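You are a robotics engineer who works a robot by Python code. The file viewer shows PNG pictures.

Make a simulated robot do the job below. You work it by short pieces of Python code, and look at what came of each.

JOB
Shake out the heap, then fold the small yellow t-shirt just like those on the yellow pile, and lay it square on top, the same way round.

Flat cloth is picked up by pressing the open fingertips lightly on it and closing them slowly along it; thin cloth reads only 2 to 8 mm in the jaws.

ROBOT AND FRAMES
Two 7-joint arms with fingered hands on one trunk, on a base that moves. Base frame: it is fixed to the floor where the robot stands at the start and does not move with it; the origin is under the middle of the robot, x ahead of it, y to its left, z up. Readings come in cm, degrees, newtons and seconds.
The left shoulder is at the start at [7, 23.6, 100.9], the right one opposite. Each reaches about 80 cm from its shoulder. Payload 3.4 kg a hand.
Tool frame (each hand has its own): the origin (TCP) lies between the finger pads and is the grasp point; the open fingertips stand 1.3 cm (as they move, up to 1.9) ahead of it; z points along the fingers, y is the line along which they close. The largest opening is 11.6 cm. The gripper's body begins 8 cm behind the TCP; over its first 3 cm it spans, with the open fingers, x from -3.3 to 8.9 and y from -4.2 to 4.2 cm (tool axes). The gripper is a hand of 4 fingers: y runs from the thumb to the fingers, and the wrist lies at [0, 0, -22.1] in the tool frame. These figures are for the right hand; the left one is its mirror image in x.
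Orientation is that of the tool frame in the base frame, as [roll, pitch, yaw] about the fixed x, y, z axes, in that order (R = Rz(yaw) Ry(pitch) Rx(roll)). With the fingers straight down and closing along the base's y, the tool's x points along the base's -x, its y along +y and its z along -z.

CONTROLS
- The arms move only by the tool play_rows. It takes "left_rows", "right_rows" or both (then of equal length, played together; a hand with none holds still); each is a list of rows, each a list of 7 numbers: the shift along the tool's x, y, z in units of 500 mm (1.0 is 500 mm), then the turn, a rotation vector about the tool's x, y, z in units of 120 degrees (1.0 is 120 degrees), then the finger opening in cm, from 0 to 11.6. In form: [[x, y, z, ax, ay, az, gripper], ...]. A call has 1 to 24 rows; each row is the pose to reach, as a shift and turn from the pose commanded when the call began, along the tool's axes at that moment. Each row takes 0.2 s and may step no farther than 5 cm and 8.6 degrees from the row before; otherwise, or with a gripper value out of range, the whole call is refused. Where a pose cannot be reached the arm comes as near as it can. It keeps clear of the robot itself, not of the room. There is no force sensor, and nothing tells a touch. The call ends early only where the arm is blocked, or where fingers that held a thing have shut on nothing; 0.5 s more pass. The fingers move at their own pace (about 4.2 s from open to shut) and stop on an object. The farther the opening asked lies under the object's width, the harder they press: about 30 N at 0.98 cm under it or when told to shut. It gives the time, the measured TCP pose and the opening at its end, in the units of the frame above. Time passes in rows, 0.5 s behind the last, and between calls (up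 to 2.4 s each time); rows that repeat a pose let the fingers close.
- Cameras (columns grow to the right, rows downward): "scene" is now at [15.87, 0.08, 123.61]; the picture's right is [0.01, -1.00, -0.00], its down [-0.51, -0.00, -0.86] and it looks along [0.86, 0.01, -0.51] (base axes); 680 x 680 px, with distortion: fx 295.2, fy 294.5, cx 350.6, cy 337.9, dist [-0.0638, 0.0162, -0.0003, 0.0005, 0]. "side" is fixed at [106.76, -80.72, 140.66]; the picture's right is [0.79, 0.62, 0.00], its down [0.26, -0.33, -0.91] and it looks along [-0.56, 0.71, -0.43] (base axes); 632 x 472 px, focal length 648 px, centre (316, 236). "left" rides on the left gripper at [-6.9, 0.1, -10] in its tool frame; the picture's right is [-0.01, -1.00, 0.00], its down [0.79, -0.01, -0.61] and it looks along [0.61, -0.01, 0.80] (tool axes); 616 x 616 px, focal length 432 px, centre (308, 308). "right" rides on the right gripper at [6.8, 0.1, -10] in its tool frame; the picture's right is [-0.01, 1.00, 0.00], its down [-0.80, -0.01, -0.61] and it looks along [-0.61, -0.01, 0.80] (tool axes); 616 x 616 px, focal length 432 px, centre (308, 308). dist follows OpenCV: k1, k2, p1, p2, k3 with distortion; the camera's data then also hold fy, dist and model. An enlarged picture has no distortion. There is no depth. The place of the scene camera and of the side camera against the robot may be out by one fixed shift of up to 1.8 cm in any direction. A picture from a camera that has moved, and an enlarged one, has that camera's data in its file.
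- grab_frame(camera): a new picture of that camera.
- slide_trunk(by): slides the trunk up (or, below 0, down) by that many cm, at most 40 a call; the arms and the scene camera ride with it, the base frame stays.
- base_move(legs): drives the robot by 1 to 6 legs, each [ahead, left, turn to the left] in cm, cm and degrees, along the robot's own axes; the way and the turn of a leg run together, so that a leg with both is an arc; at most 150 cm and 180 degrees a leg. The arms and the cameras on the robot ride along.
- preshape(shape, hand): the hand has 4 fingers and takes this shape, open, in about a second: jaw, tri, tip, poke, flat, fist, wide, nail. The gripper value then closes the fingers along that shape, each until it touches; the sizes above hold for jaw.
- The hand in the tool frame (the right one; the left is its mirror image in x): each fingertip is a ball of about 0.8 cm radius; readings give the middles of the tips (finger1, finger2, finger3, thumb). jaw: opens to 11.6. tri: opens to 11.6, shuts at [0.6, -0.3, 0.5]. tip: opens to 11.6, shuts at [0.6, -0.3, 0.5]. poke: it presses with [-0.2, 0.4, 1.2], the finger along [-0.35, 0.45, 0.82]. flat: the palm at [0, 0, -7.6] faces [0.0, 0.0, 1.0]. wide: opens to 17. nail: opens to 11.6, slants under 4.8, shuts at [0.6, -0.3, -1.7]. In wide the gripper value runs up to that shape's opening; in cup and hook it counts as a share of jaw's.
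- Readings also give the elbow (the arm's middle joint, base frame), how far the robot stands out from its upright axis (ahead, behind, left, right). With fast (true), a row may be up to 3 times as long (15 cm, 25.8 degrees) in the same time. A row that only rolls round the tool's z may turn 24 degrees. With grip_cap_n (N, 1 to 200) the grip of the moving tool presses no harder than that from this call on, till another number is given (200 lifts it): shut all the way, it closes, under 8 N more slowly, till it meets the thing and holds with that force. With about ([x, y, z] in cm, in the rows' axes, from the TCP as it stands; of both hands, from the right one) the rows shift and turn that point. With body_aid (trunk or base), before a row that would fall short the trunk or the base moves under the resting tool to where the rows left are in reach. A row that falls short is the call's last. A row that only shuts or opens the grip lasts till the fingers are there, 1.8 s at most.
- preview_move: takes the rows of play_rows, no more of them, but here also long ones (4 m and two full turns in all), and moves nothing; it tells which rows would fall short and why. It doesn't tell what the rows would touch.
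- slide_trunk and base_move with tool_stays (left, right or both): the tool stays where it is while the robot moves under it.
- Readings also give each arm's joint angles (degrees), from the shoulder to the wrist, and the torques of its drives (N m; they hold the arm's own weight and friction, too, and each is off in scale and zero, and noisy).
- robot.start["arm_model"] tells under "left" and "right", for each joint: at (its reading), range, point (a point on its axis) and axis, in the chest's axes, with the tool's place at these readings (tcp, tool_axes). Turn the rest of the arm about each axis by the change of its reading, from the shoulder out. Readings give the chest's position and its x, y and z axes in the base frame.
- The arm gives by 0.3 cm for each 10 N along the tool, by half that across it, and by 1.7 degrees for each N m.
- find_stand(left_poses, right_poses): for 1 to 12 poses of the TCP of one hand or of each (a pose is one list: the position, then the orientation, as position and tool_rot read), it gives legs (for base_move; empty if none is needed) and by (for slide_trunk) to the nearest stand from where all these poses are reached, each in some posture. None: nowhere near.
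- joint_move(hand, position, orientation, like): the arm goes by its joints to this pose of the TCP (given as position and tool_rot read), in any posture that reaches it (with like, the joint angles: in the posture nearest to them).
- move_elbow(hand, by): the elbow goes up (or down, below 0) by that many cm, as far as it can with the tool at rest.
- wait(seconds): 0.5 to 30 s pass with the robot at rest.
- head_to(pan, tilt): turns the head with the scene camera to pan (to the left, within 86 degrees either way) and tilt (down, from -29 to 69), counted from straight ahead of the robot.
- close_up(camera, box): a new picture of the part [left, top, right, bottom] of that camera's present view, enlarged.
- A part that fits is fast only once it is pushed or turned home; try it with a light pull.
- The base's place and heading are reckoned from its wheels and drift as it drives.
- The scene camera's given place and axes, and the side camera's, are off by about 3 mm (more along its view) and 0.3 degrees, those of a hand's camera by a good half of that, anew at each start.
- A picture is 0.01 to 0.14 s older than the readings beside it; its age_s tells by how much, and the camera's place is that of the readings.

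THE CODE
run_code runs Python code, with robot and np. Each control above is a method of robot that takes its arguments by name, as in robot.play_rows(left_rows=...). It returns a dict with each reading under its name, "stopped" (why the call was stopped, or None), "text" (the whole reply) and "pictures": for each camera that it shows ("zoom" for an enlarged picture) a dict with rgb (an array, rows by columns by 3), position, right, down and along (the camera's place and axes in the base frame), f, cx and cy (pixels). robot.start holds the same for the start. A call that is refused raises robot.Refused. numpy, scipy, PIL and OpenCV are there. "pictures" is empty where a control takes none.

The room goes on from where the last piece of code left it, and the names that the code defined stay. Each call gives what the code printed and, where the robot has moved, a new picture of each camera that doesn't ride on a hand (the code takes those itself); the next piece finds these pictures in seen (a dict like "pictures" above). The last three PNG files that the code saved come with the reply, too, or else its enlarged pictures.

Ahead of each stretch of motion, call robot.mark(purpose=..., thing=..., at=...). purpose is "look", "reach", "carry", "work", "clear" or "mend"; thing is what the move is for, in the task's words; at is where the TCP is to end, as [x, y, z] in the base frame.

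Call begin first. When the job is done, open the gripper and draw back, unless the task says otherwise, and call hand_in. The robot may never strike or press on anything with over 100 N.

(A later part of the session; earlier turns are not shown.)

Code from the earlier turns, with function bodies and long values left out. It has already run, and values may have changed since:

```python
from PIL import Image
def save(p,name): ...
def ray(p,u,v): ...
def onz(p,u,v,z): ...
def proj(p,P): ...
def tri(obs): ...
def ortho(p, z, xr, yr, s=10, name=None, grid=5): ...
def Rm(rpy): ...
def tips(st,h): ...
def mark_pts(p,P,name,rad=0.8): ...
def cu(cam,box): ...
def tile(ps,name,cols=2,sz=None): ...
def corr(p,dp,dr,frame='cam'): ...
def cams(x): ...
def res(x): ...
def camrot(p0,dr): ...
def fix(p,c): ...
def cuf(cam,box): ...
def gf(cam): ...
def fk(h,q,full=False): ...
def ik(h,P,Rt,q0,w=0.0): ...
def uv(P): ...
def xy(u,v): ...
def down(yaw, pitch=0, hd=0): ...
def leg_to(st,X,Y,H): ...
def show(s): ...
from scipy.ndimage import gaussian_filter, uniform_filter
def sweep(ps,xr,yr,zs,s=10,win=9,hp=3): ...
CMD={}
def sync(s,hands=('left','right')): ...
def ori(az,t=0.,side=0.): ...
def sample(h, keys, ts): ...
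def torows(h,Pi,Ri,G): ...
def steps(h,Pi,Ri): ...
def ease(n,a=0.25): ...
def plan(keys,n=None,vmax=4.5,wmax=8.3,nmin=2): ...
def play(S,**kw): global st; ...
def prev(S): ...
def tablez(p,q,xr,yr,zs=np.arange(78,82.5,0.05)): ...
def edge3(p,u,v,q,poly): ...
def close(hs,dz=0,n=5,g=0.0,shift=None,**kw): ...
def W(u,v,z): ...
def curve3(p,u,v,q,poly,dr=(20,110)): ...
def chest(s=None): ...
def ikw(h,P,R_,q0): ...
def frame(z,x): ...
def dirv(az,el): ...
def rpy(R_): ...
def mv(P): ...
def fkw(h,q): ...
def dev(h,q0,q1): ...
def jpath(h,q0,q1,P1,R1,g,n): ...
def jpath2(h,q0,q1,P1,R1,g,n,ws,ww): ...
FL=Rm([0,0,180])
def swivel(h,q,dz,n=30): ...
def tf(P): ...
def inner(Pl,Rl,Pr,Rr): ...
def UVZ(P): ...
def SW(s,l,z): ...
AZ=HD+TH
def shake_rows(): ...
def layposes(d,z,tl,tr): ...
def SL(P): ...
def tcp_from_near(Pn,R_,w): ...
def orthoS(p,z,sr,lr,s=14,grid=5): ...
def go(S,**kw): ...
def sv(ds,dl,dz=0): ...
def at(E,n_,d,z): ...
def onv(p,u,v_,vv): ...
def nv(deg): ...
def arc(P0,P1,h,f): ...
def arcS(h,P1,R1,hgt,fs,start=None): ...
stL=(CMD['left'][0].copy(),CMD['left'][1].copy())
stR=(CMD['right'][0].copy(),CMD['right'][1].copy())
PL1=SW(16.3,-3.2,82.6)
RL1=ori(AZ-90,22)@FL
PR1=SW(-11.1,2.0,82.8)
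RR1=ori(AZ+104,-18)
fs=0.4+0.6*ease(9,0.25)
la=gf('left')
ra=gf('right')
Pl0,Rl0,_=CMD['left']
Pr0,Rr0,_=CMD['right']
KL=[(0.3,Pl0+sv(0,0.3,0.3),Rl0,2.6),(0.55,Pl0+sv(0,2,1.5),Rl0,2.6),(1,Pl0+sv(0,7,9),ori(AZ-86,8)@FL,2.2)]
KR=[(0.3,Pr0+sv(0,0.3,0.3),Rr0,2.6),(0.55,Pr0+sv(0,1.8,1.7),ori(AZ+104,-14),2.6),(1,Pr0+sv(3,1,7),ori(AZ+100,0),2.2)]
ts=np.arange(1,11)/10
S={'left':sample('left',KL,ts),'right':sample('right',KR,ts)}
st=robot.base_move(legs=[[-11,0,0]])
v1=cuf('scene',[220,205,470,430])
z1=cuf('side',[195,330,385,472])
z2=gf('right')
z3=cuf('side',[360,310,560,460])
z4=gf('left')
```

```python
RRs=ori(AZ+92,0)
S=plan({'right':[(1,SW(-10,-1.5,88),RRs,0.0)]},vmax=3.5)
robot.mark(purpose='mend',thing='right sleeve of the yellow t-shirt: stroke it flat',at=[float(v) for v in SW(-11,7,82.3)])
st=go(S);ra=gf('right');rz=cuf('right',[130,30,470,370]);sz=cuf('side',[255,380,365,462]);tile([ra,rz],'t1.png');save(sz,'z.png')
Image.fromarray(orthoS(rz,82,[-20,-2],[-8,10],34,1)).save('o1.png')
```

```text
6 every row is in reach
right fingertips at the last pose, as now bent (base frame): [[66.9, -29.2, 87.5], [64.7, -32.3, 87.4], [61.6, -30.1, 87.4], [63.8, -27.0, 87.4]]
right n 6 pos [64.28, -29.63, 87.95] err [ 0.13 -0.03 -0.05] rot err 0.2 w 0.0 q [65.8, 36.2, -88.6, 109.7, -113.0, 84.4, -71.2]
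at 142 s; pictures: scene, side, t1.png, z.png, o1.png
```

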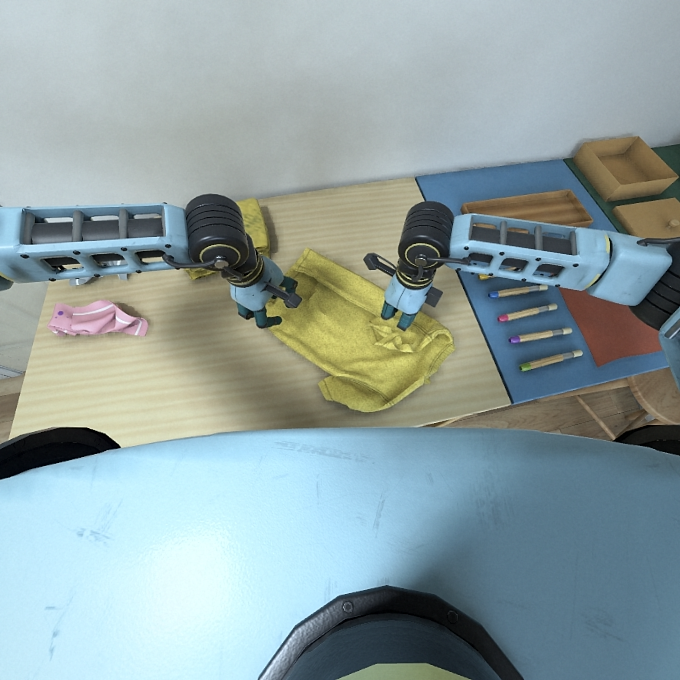

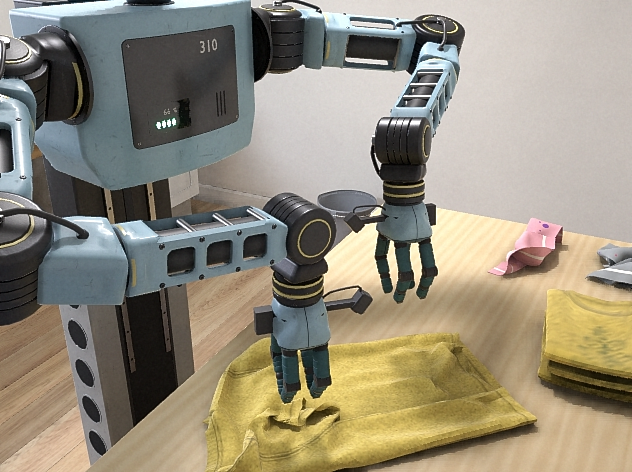

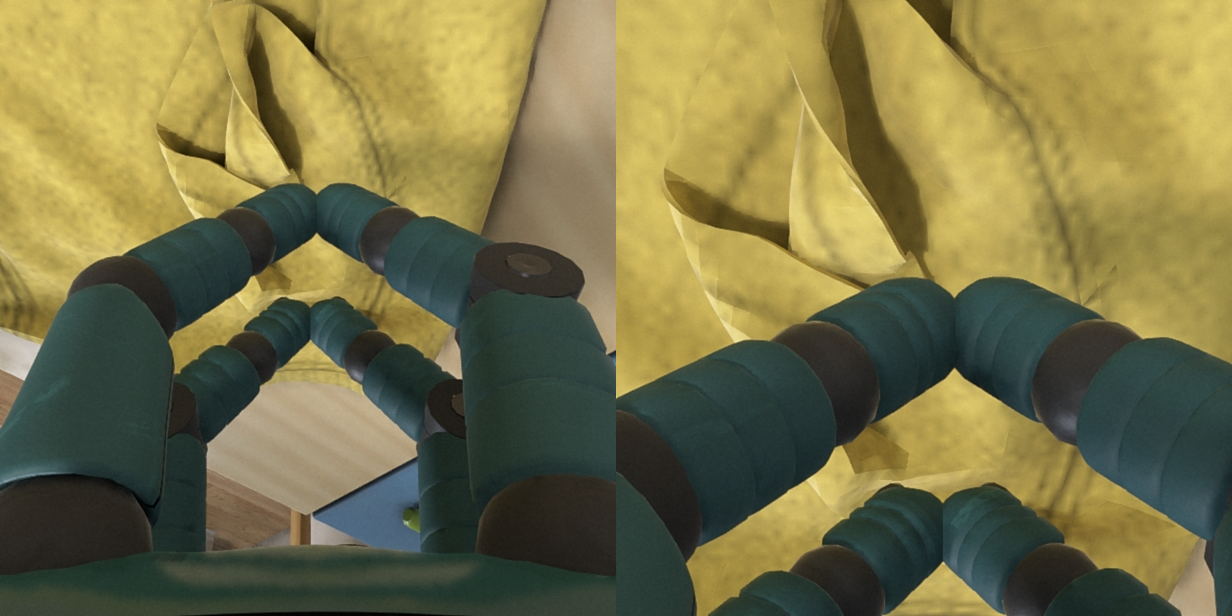

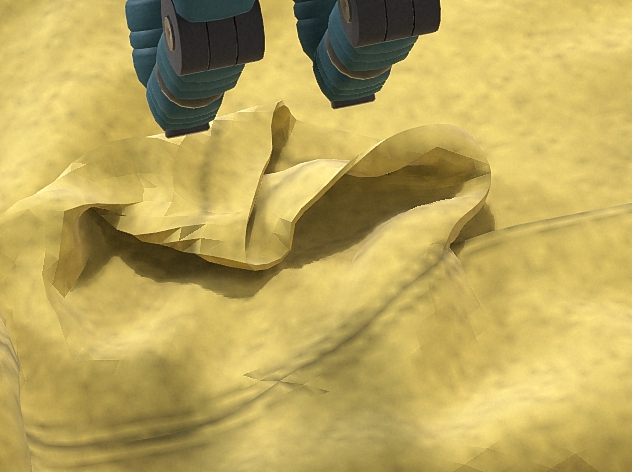

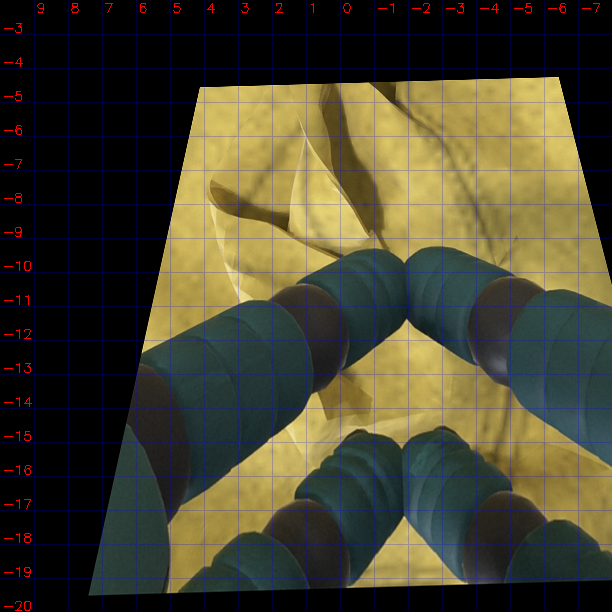

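```python
v1=cuf('scene',[355,300,465,400])
for nm,ob in [('free corner',[(sz,275,265),(rz,292,262)]),('outer corner',[(sz,281,101),(rz,49,172)]),('armpit',[(sz,455,252),(rz,334,38)]),('mark',[(sz,290,385),(rz,488,280)])]:
    X,e=tri(ob);print(nm,SL(X),e)
def hmap(ps,sr,lr,zs=np.arange(79.8,85,0.1)):
    sc=[]
    for z in zs:
        g=[np.log(orthoS(p,z,sr,lr,12,0).astype(np.float32)[...,:2].sum(-1)+10) for p in ps]
        g=[gaussian_filter(k,0.8)-gaussian_filter(k,4) for k in g]
        sc.append(gaussian_filter(g[0]*g[1],7)/np.sqrt(gaussian_filter(g[0]**2,7)*gaussian_filter(g[1]**2,7)+1e-10))
    sc=np.array(sc);H=zs[sc.argmax(0)];Q=sc.max(0);ls=range(int(lr[1])-1,int(lr[0]),-1)
    print('    '+' '.join('%4d'%l for l in ls))
    for s_ in range(int(sr[1])-1,int(sr[0]),-1):
        i=int((sr[1]-s_)*12);print('%3d '%s_+' '.join('%4.1f'%H[i,int((lr[1]-l)*12)] if Q[i,int((lr[1]-l)*12)]>0.45 else '   .' for l in ls))
hmap([v1,ra],[-13,-2],[-9,9])
save(v1,'z.png')
```

```text
free corner [-9.5 -0.8 81. ] [0.23, 0.23]
outer corner [-7.9  4.3 81.2] [0.46, 0.46]
armpit [-5.3 -1.5 81.1] [0.33, 0.33]
mark [-10.   -5.   81.3] [0.49, 0.49]
       8    7    6    5    4    3    2    1    0   -1   -2   -3   -4   -5   -6   -7   -8
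 -3    .    .    .    .    .    .    .    .    .    .    .    .    .    .    .    .    .
 -4    .    .    .    .    .    .    .    .    .    .    .    .    .    .    .    .    .
 -5    .    .    .    .    .    .    .    .    .    .    .    .    .    .    .    .    .
 -6    .    .    .    .    .    .    . 82.3 82.2    .    .    .    .    .    .    .    .
 -7    .    .    .    .    .    .    .    . 82.8 84.8    .    .    .    .    .    .    .
 -8    .    .    .    . 81.7 81.6 81.7    . 82.8 84.8    .    .    .    .    .    .    .
 -9    .    .    .    . 81.7 81.7 81.7 81.8 79.9    .    . 81.5    .    .    .    .    .
-10 81.0    .    .    .    .    .    .    . 79.9    .    .    .    .    .    .    . 81.4
-11    .    .    .    .    .    .    .    .    .    .    .    .    .    .    .    . 81.4
-12    .    .    .    .    .    .    .    .    .    .    .    .    .    .    .    . 81.5
at 142 s; pictures: z.png
```

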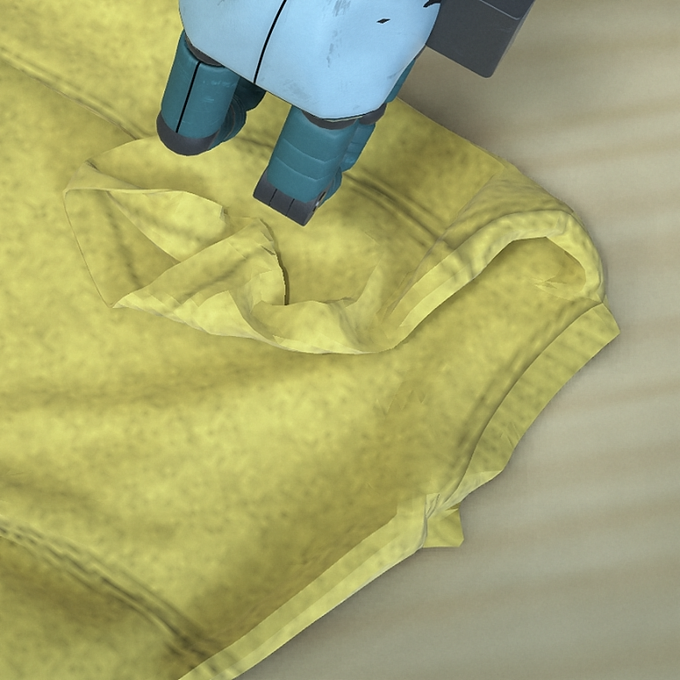

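```python
Rsc=ori(AZ+95,22);w=5.0
def scoop(s,l,z,R_=None): 
    R_=Rsc if R_ is None else R_;return tcp_from_near(SW(s,l,z),R_,w)
K=[(0.22,scoop(-10.0,-3.8,85.5),Rsc,w),(0.42,scoop(-10.0,-3.0,82.2),Rsc,w),(0.62,scoop(-10.3,1.5,82.25),Rsc,w),(0.86,scoop(-10.8,7.5,82.15),Rsc,w),(1,scoop(-11,9.5,85.5,ori(AZ+95,12)),ori(AZ+95,12),w)]
ts=np.arange(1,20)/19;S={'right':sample('right',K,ts)};print(steps('right',*S['right'][:2]))
st=go(S)
z1=cuf('side',[195,330,385,472]);z2=gf('right');tile([z1,z2],'t1.png')
```

```text
(np.float64(1.6420417831982448), np.float64(5.311269585780868))
19 every row is in reach
right fingertips at the last pose, as now bent (base frame): [[53.8, -20.9, 86.0], [51.6, -24.0, 86.0], [50.6, -23.4, 86.2], [52.8, -20.2, 86.2]]
right n 19 pos [52.2, -22.09, 86.56] err [ 0.09  0.01 -0.07] rot err 0.3 w 4.98 q [58.5, 29.4, -91.3, 118.2, -112.0, 82.0, -59.5]
at 146 s; pictures: scene, side, t1.png
```

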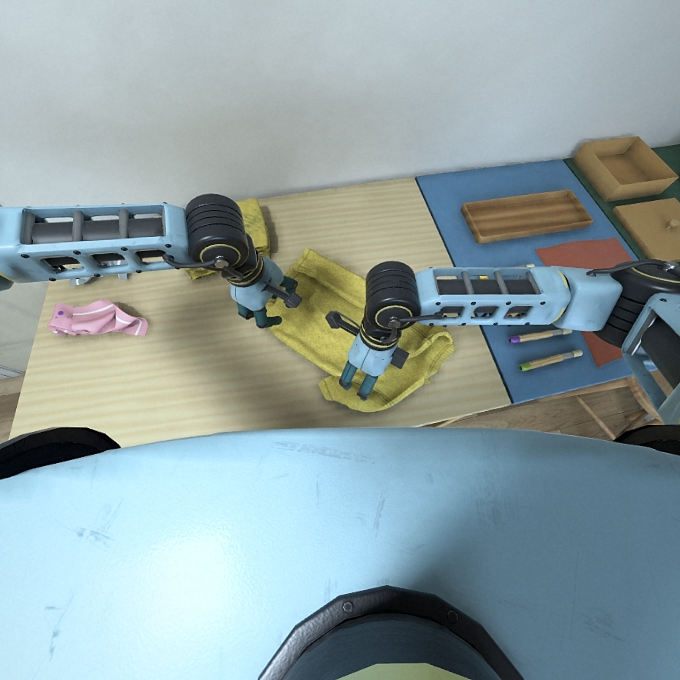

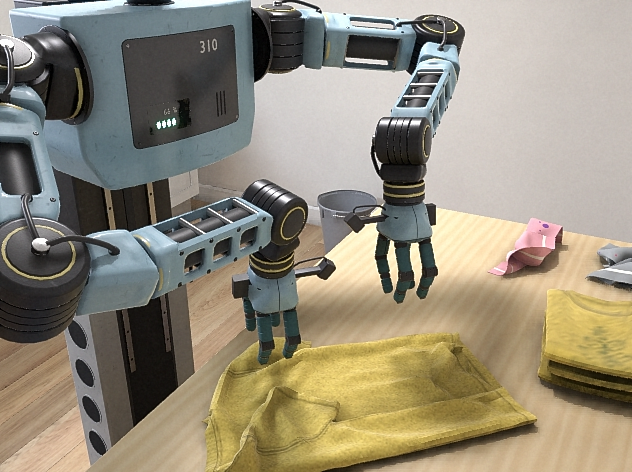

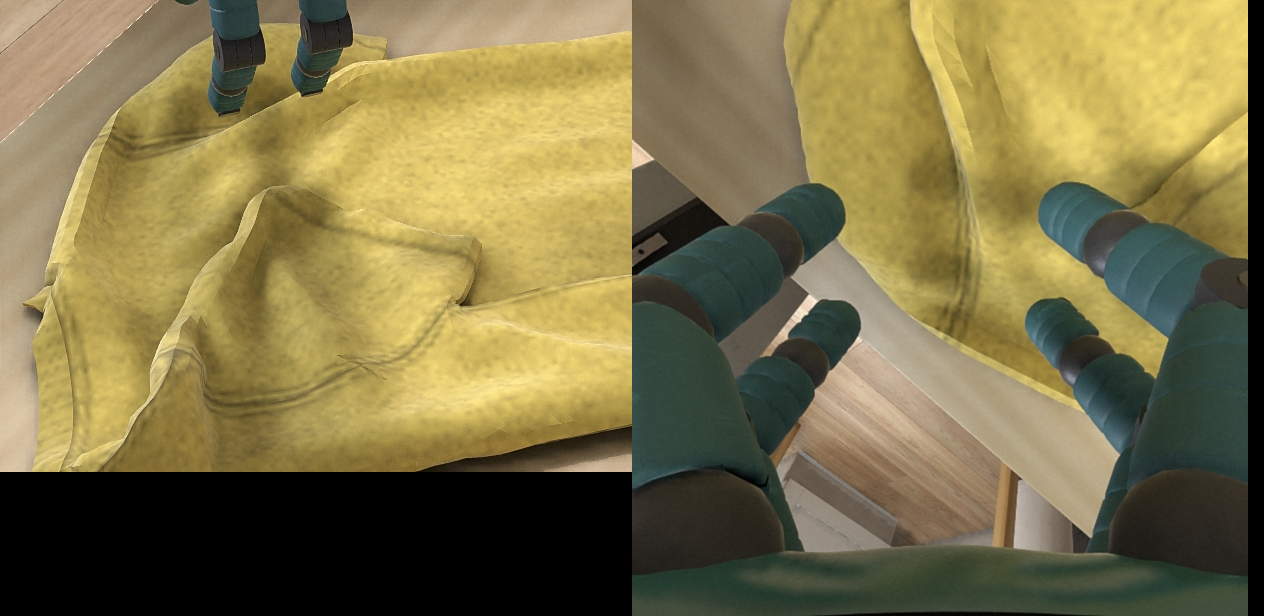

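```python
RLh=ori(AZ-86,0)@FL;RRs=ori(AZ+110,0)
PLp=SW(16.5,14.2,87.5);PRp=SW(-11.3,17.6,88)
S=plan({'left':[(1,PLp,RLh,2.0)],'right':[(1,PRp,RRs,2.4)]},vmax=3,nmin=6)
ext={'left':[(SW(16.5,14.2,81.3),RLh),(SW(16.5,9.5,86),RLh),(SW(16.5,5.5,82.5),ori(AZ-90,-18)@FL)],'right':[(SW(-11.3,17.6,81.3),RRs),(SW(-11.3,9,90),ori(AZ+90,10)),(SW(-11.3,-1,83),ori(AZ+70,22))]}
Sx={h:(np.vstack([S[h][0],[e_[0] for e_ in ext[h]]]),np.concatenate([S[h][1],[e_[1] for e_ in ext[h]]]),np.append(S[h][2],[2,2,2])) for h in S}
r=prev(Sx)
for h in S:
    q=st[h+'_joint angles']
    for P,R_ in zip(Sx[h][0][-4:],Sx[h][1][-4:]): q,e=ikw(h,P,R_,q);print(h,q.round(),round(e,1))
if r['text'].startswith('every'):
    robot.mark(purpose='reach',thing='left side of the yellow t-shirt: hem corner and sleeve',at=[float(v) for v in SW(16.5,14.2,81.4)])
    st=go(S);la=gf('left');ra=gf('right')
    o1=orthoS(la,80.7,[6,24],[6,22],30,1);o2=orthoS(ra,80.8,[-20,-2],[8,24],30,1);tile([o1,o2],'t2.png')
    v1=cuf('scene',[240,225,470,430]);tile([orthoS(v1,81,[-26,24],[-16,24],16),orthoS(cuf('side',[190,320,550,472]),81,[-26,24],[-16,24],16)],'o1.png')
```

```text
9 left hand would fall short: row 9 (row 9: joint 7 at its end (1 is at the shoulder); short by 0.5 cm and 2.0 degrees; another posture of the arm reaches the last pose; with body_aid the robot looks for a place from which the rows are in reach)
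left fingertips at the last pose, as now bent (base frame): [[74.8, -6.7, 81.4], [77.2, -3.7, 81.5], [74.3, -1.5, 82.5], [72.0, -4.6, 82.5]]
right fingertips at the last pose, as now bent (base frame): [[66.3, -31.8, 81.3], [63.1, -33.8, 81.2], [59.7, -28.6, 83.8], [62.9, -26.6, 83.7]]
left [  83.   53. -107.  108. -102.   70. -155.] 0.0
left [  76.   49. -110.  101. -106.   63. -155.] 0.0
left [  81.   43. -106.   97. -100.   69. -157.] 0.0
left [  76.   18. -106.   60.  -90.   83. -172.] 0.7
right [  62.   16.  -99.  123. -121.   91.  -55.] 0.0
right [  57.   16. -105.  115. -129.   84.  -58.] 0.0
right [  63.   34.  -88.  120. -107.   85.  -58.] 0.0
right [ 54.  43. -82.  99. -97.  70. -72.] 0.0
at 146 s; pictures: scene, side
```

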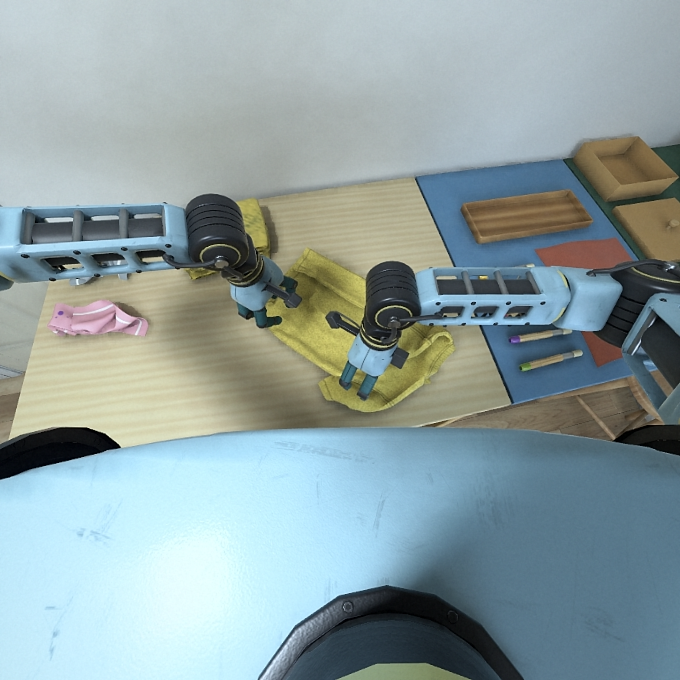

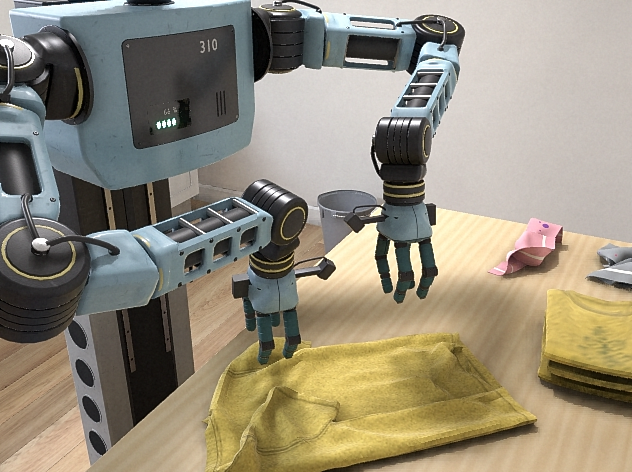

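```python
robot.mark(purpose='reach',thing='left side of the yellow t-shirt: hem corner and sleeve',at=[float(v) for v in SW(16.5,14.2,81.4)])
st=go(S);la=gf('left');ra=gf('right')
o1=orthoS(la,80.7,[6,24],[6,22],30,1);o2=orthoS(ra,80.8,[-20,-2],[8,24],30,1);tile([o1,o2],'t2.png')
v1=cuf('scene',[240,225,470,430]);tile([orthoS(v1,81,[-26,24],[-16,24],16),orthoS(cuf('side',[190,320,550,472]),81,[-26,24],[-16,24],16)],'o1.png')
```

```text
6 every row is in reach
left fingertips at the last pose, as now bent (base frame): [[68.3, -1.6, 86.9], [70.4, 1.6, 87.0], [67.2, 3.6, 86.9], [65.1, 0.5, 86.9]]
right fingertips at the last pose, as now bent (base frame): [[52.0, -18.3, 87.6], [50.8, -21.9, 87.5], [44.4, -19.9, 87.5], [45.7, -16.3, 87.5]]
left n 6 pos [67.75, 1.01, 87.43] err [ 0.17 -0.01 -0.07] rot err 0.2 w 2.01 q [82.8, 53.5, -107.2, 108.7, -102.2, 69.6, -154.6]
right n 6 pos [48.28, -19.08, 87.95] err [ 0.16  0.05 -0.05] rot err 0.3 w 2.44 q [62.0, 16.1, -98.6, 122.9, -121.3, 91.4, -54.7]
at 148 s; pictures: scene, side, t2.png, o1.png
```

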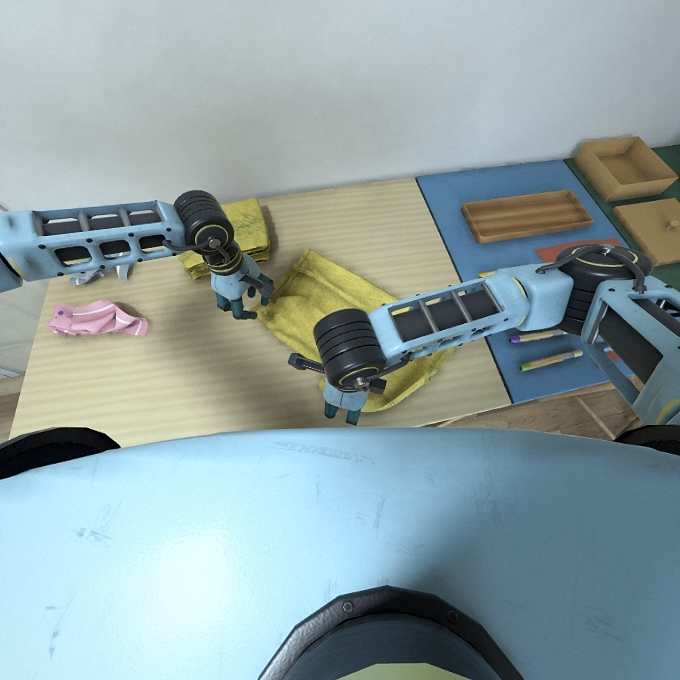

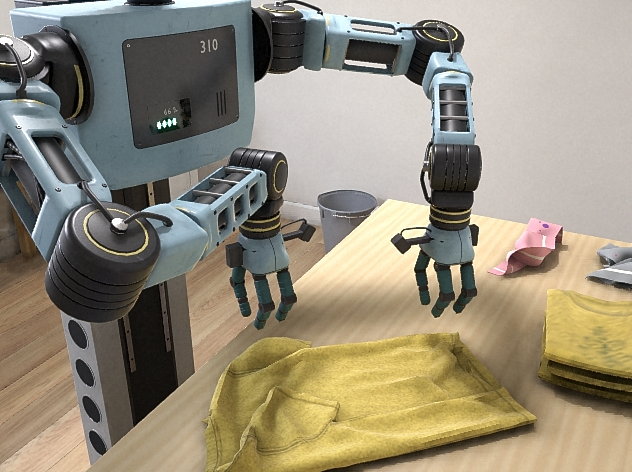

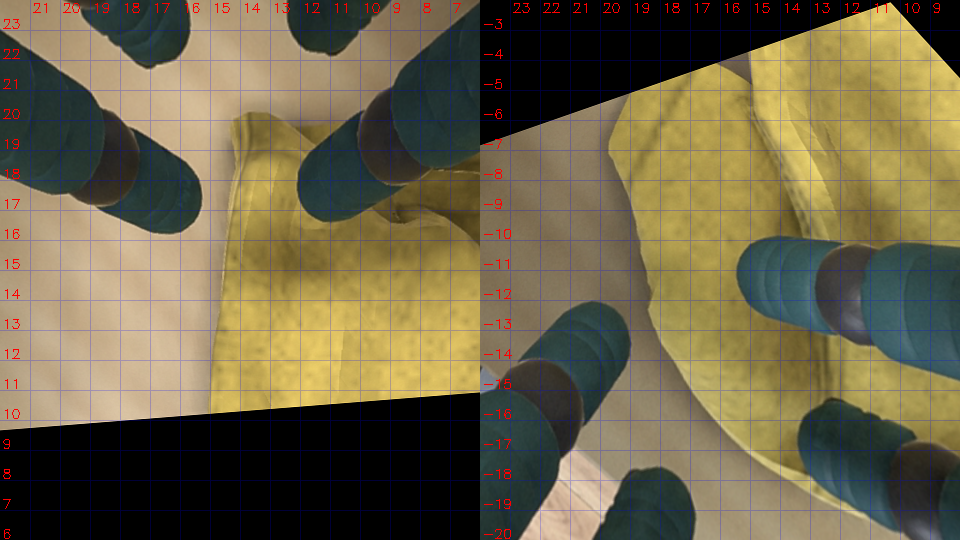

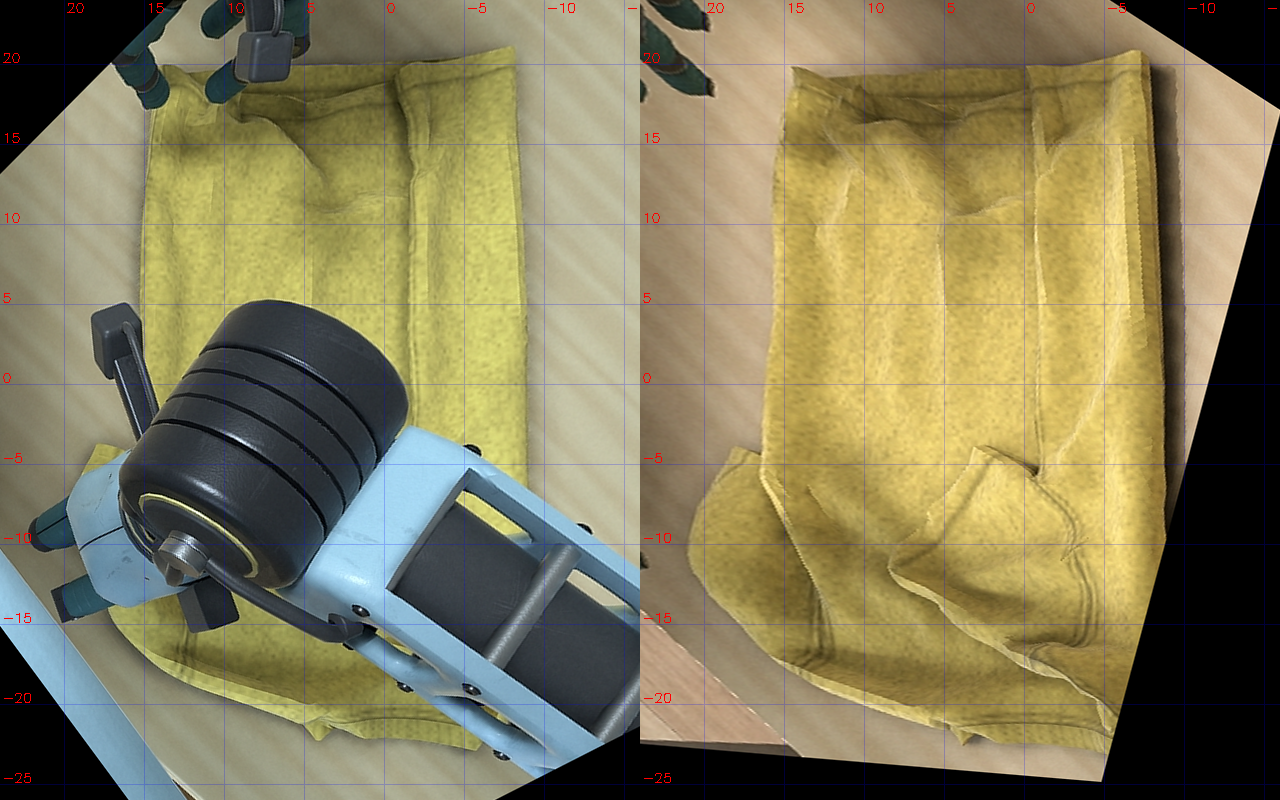

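```python
nL=nv(-86);EL=np.array([16.8,14.4]);nR=nv(-75);ER=np.array([-11.5,18.5])
RLh=ori(AZ-86,0)@FL;RRs=ori(AZ+105,0)
S=plan({'left':[(0.6,at(EL,nL,0.7,83.4),RLh,2.2),(1,at(EL,nL,0.7,81.4),RLh,2.2)],'right':[(0.6,at(ER,nR,0.6,84),RRs,2.6),(1,at(ER,nR,0.6,81.45),RRs,2.6)]},n=6)
st=go(S);print([SL(t) for t in tips(st,'left')],[SL(t) for t in tips(st,'right')])
la=gf('left');ra=gf('right')
st=close(['left','right'],dz=-0.35,n=5,shift={'left':sv(*(0.4*nL)),'right':sv(*(0.3*nR))})
lb=gf('left');rb=gf('right');tile([la,ra,lb,rb],'t1.png')
```

```text
6 every row is in reach
left fingertips at the last pose, as now bent (base frame): [[68.8, -1.6, 80.8], [70.9, 1.6, 80.9], [67.9, 3.6, 80.9], [65.8, 0.4, 80.8]]
right fingertips at the last pose, as now bent (base frame): [[50.4, -17.9, 81.0], [49.1, -21.5, 80.9], [45.4, -20.0, 80.9], [46.8, -16.5, 81.0]]
left n 6 pos [68.36, 0.96, 81.46] err [ 0.17 -0.04  0.06] rot err 0.4 w 2.21 q [76.0, 48.6, -109.1, 100.1, -106.2, 62.7, -155.5]
right n 6 pos [47.98, -18.94, 81.61] err [0.15 0.03 0.16] rot err 0.4 w 2.67 q [56.7, 15.4, -104.8, 115.4, -129.7, 84.5, -51.9]
[array([15.1, 11.7, 81. ]), array([19. , 11.9, 81.1]), array([18.7, 15.6, 80.9]), array([14.9, 15.3, 80.9])] [array([-8.9, 16.4, 81.2]), array([-12.5,  15.3,  81.1]), array([-13.6,  19.3,  81.1]), array([-9.9, 20.3, 81.2])]
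left n 6 pos [68.6, 0.77, 81.18] err [ 0.07 -0.01  0.13] rot err 0.2 w 1.49 q [75.6, 47.6, -109.0, 98.8, -105.9, 62.6, -155.8]
right n 6 pos [48.24, -19.0, 81.4] err [0.13 0.08 0.3 ] rot err 0.3 w 0.86 q [56.8, 15.5, -104.8, 114.7, -129.5, 84.1, -52.7]
at 151 s; pictures: scene, side, t1.png
```

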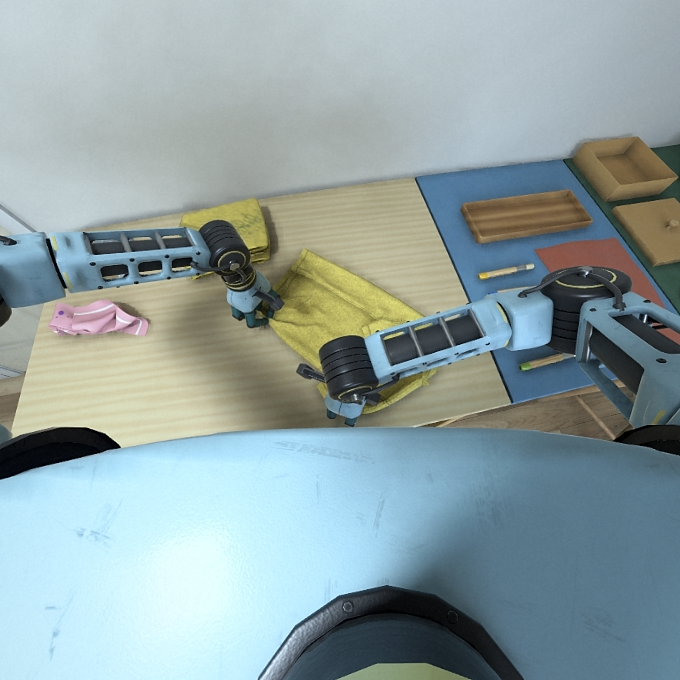

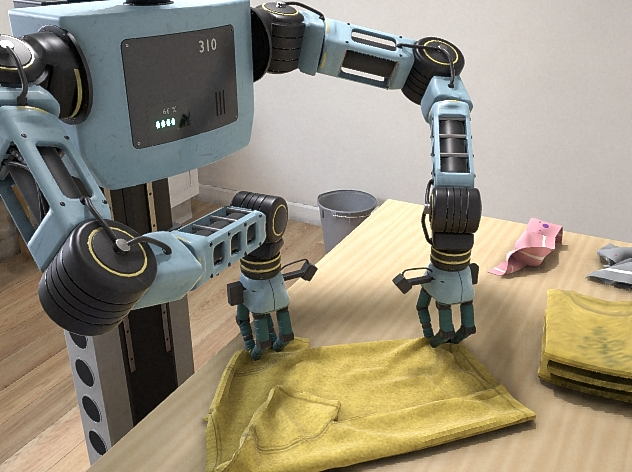

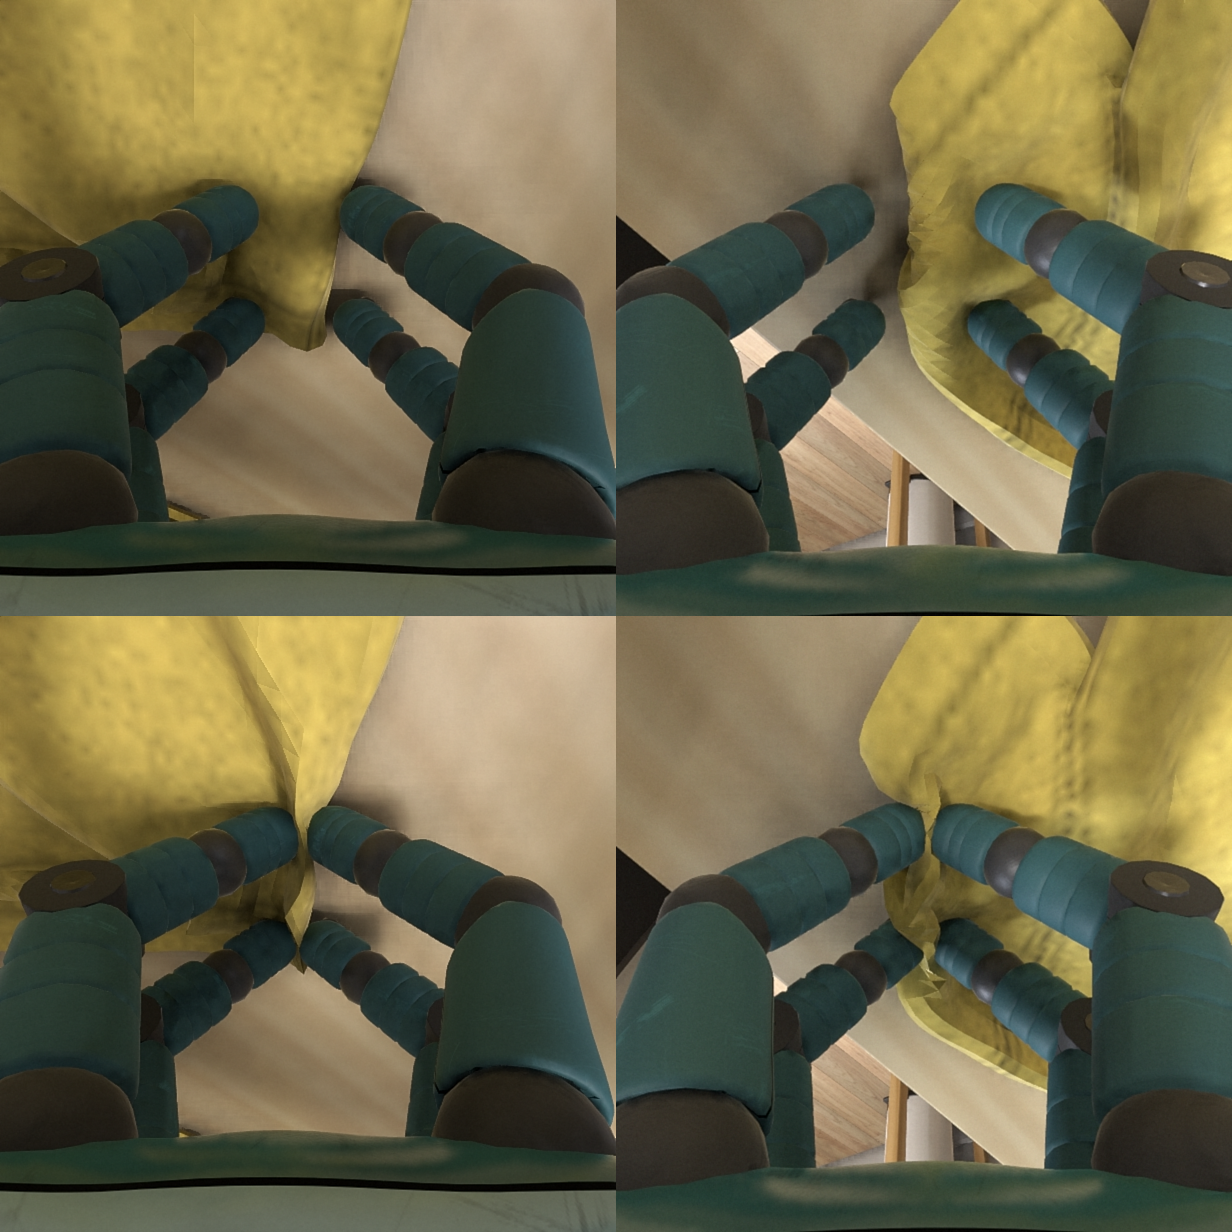

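```python
stL=(CMD['left'][0].copy(),CMD['left'][1].copy());stR=(CMD['right'][0].copy(),CMD['right'][1].copy())
PL1=SW(16.8,6.2,82.8);RL1=ori(AZ-88,-8)@FL;PR1=SW(-11.4,-0.3,83.6);RR1=ori(AZ+77,22)
fs=ease(13,0.2)
S={'left':arcS('left',PL1,RL1,3.0,fs,stL),'right':arcS('right',PR1,RR1,6.5,fs,stR)}
robot.mark(purpose='work',thing='yellow t-shirt: fold the left side in',at=[float(v) for v in PR1])
st=go(S)
la=gf('left');ra=gf('right');tile([la,ra],'t1.png')
v1=cuf('scene',[240,225,470,430]);tile([orthoS(v1,81,[-26,24],[-16,20],16),orthoS(cuf('side',[190,320,550,472]),81,[-26,24],[-16,20],16)],'o1.png')
```

```text
13 every row is in reach
left fingertips at the last pose, as now bent (base frame): [[73.7, -5.5, 82.5], [76.0, -2.5, 82.5], [74.7, -1.6, 82.7], [72.4, -4.6, 82.7]]
right fingertips at the last pose, as now bent (base frame): [[64.4, -29.3, 83.2], [61.5, -31.8, 82.9], [60.5, -30.6, 83.6], [63.5, -28.2, 83.6]]
left n 13 pos [74.29, -3.64, 82.74] err [ 0.14 -0.08 -0.06] rot err 0.2 w 1.49 q [76.6, 28.7, -105.0, 75.2, -94.8, 74.0, -166.0]
right n 13 pos [62.5, -30.03, 83.55] err [ 0.16 -0.04 -0.05] rot err 0.0 w 0.82 q [56.4, 42.0, -83.9, 99.5, -95.8, 71.9, -77.0]
at 154 s; pictures: scene, side, t1.png, o1.png
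```

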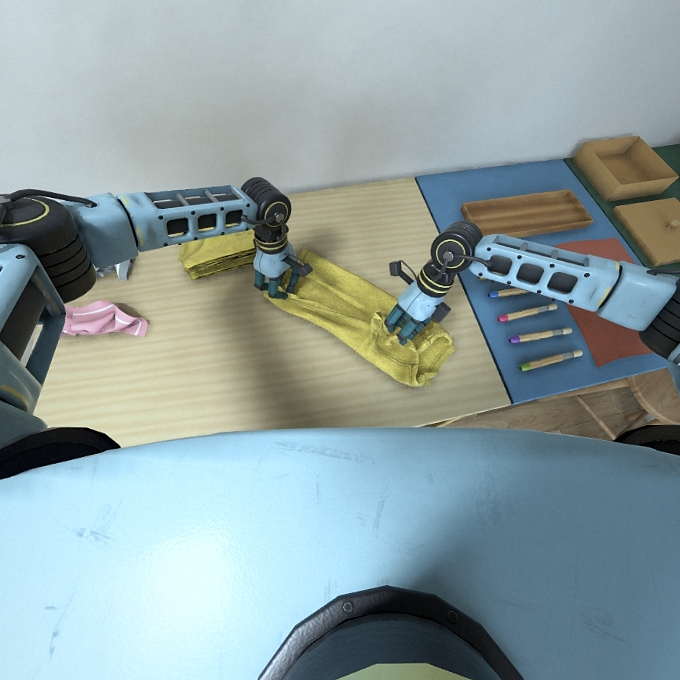

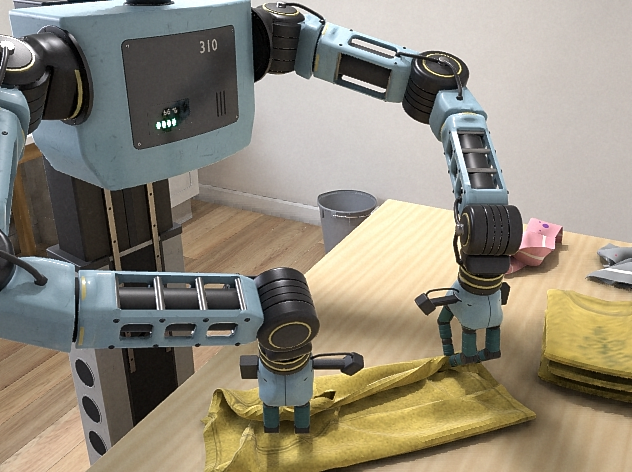

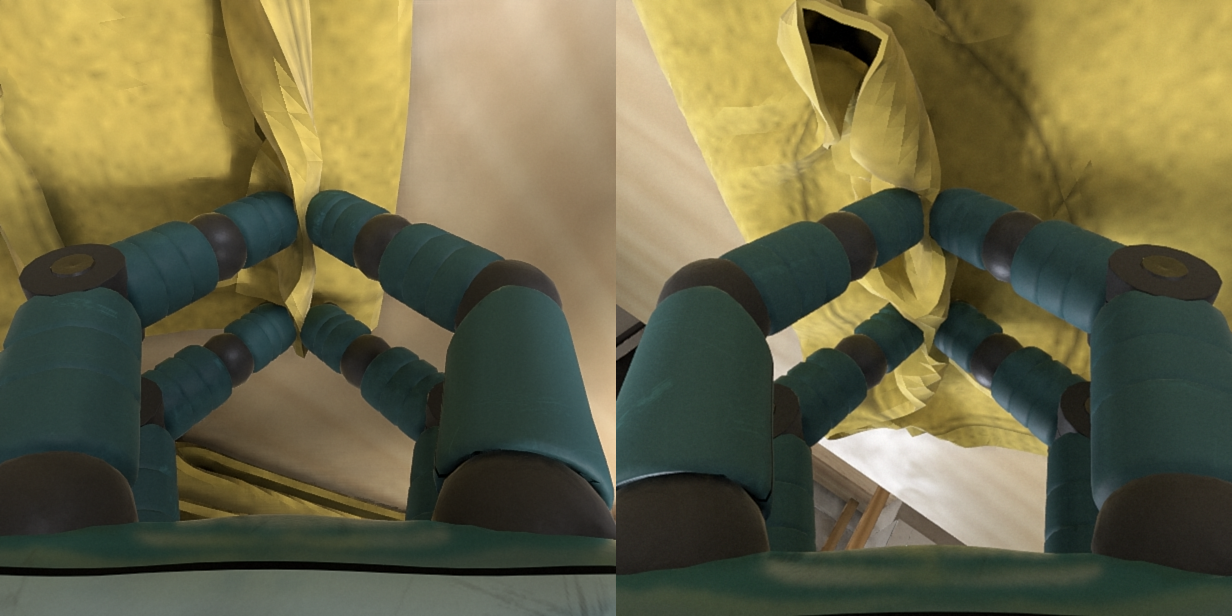

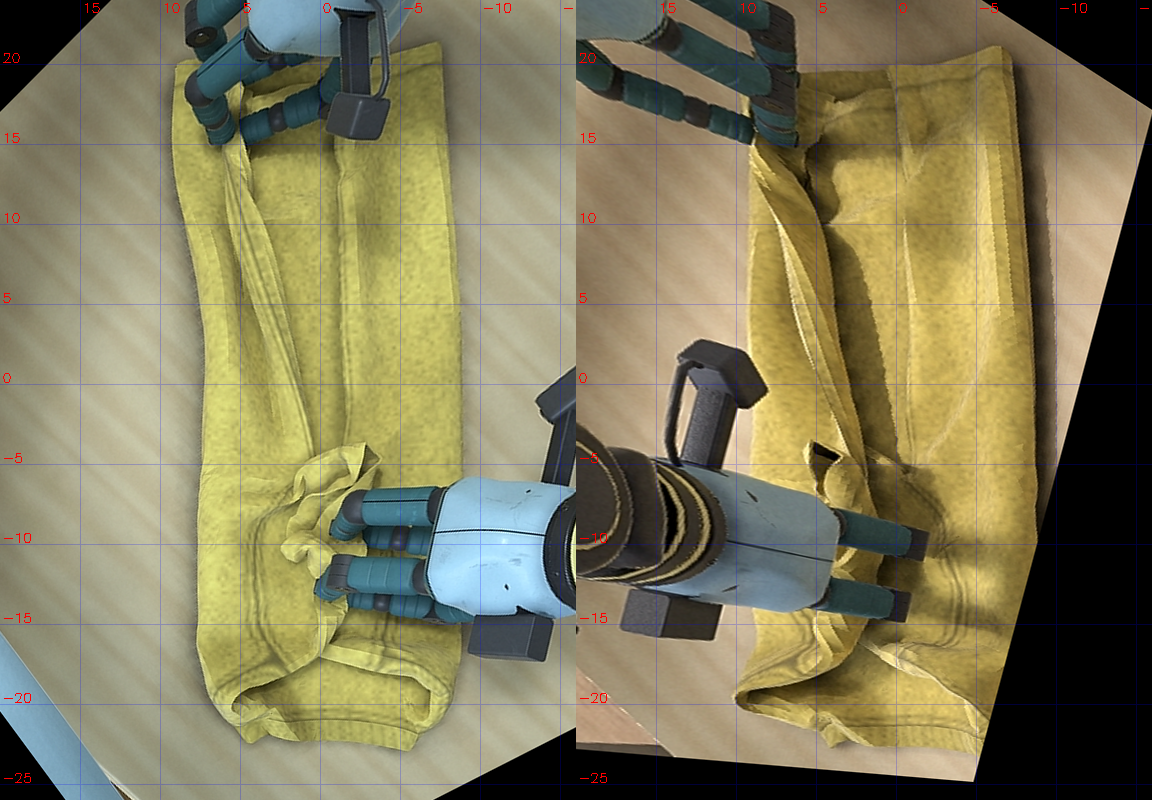

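```python
import inspect
show(st)
ps=gf('scene'); pl=gf('left'); pr=gf('right'); pd=gf('side')
save(ps,'scene.png')
tile([pl['rgb'],pr['rgb']],'hands.png',2)
save(pd,'side.png')
```

```text
stopped None | clock 154.4 | left_position [74.29, -3.64, 82.74] | left_tool_rot [-172.1, -0.1, 54.7] | left_width 1.49 | left_joint angles [76.6, 28.7, -105.0, 75.2, -94.8, 74.0, -166.0] | right_position [62.5, -30.03, 83.55] | right_tool_rot [-158.0, 0.0, 39.9] | right_width 0.82 | right_joint angles [56.4, 42.0, -83.9, 99.5, -95.8, 71.9, -77.0] | robot x, y, heading [24.69, -20.52, -0.4] | chest position [25.05, -20.18, 123.89] | 
at 154 s; pictures: scene.png, hands.png, side.png
```

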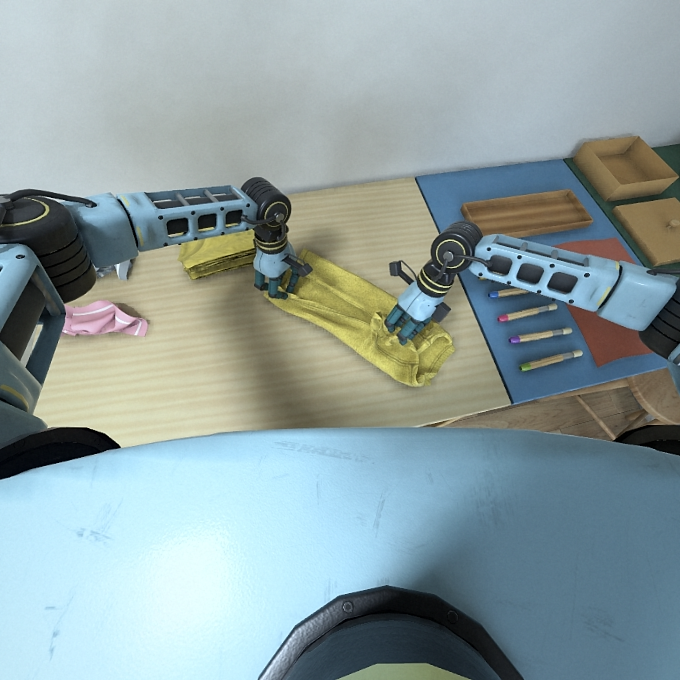

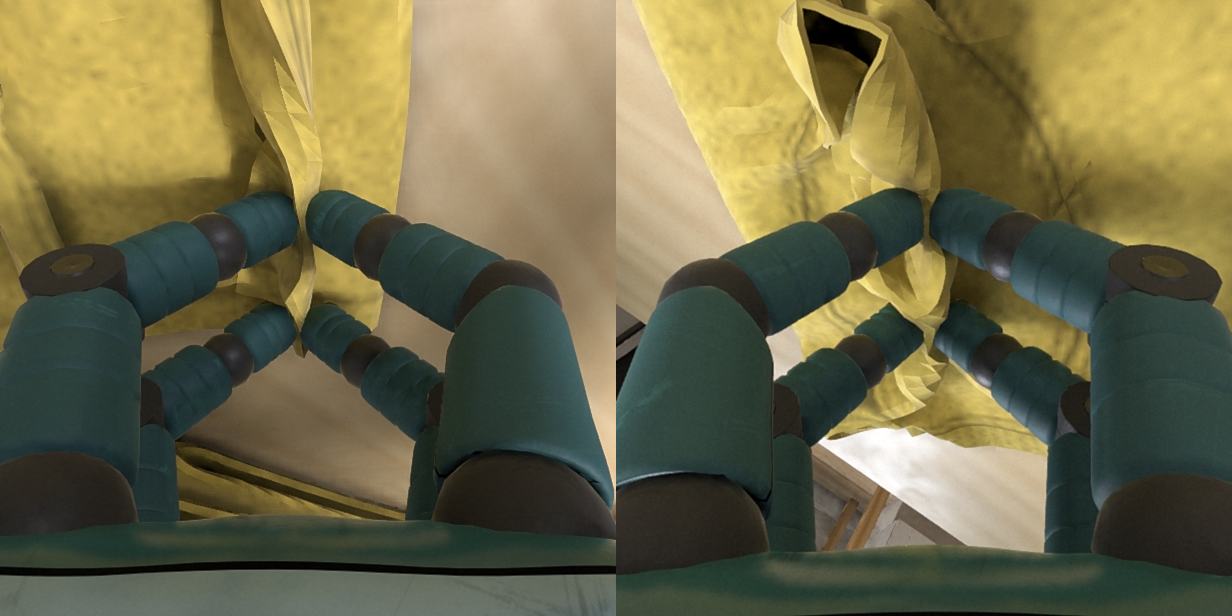

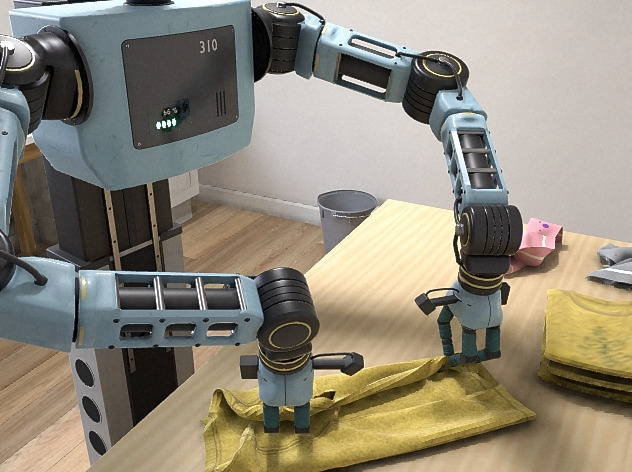

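```python
z1=cuf('scene',[250,225,470,405]); z2=cuf('side',[180,330,560,472])
a=orthoS(z1,80.8,(-28,28),(-18,18),s=16)
Image.fromarray(a).save('o.png'); save(z1,'z1.png'); save(z2,'z2.png')
print(SL(st['left_position']),SL(st['right_position']))
```

```text
[16.8  6.  82.7] [-11.3  -0.4  83.6]
at 154 s; pictures: o.png, z1.png, z2.png
```

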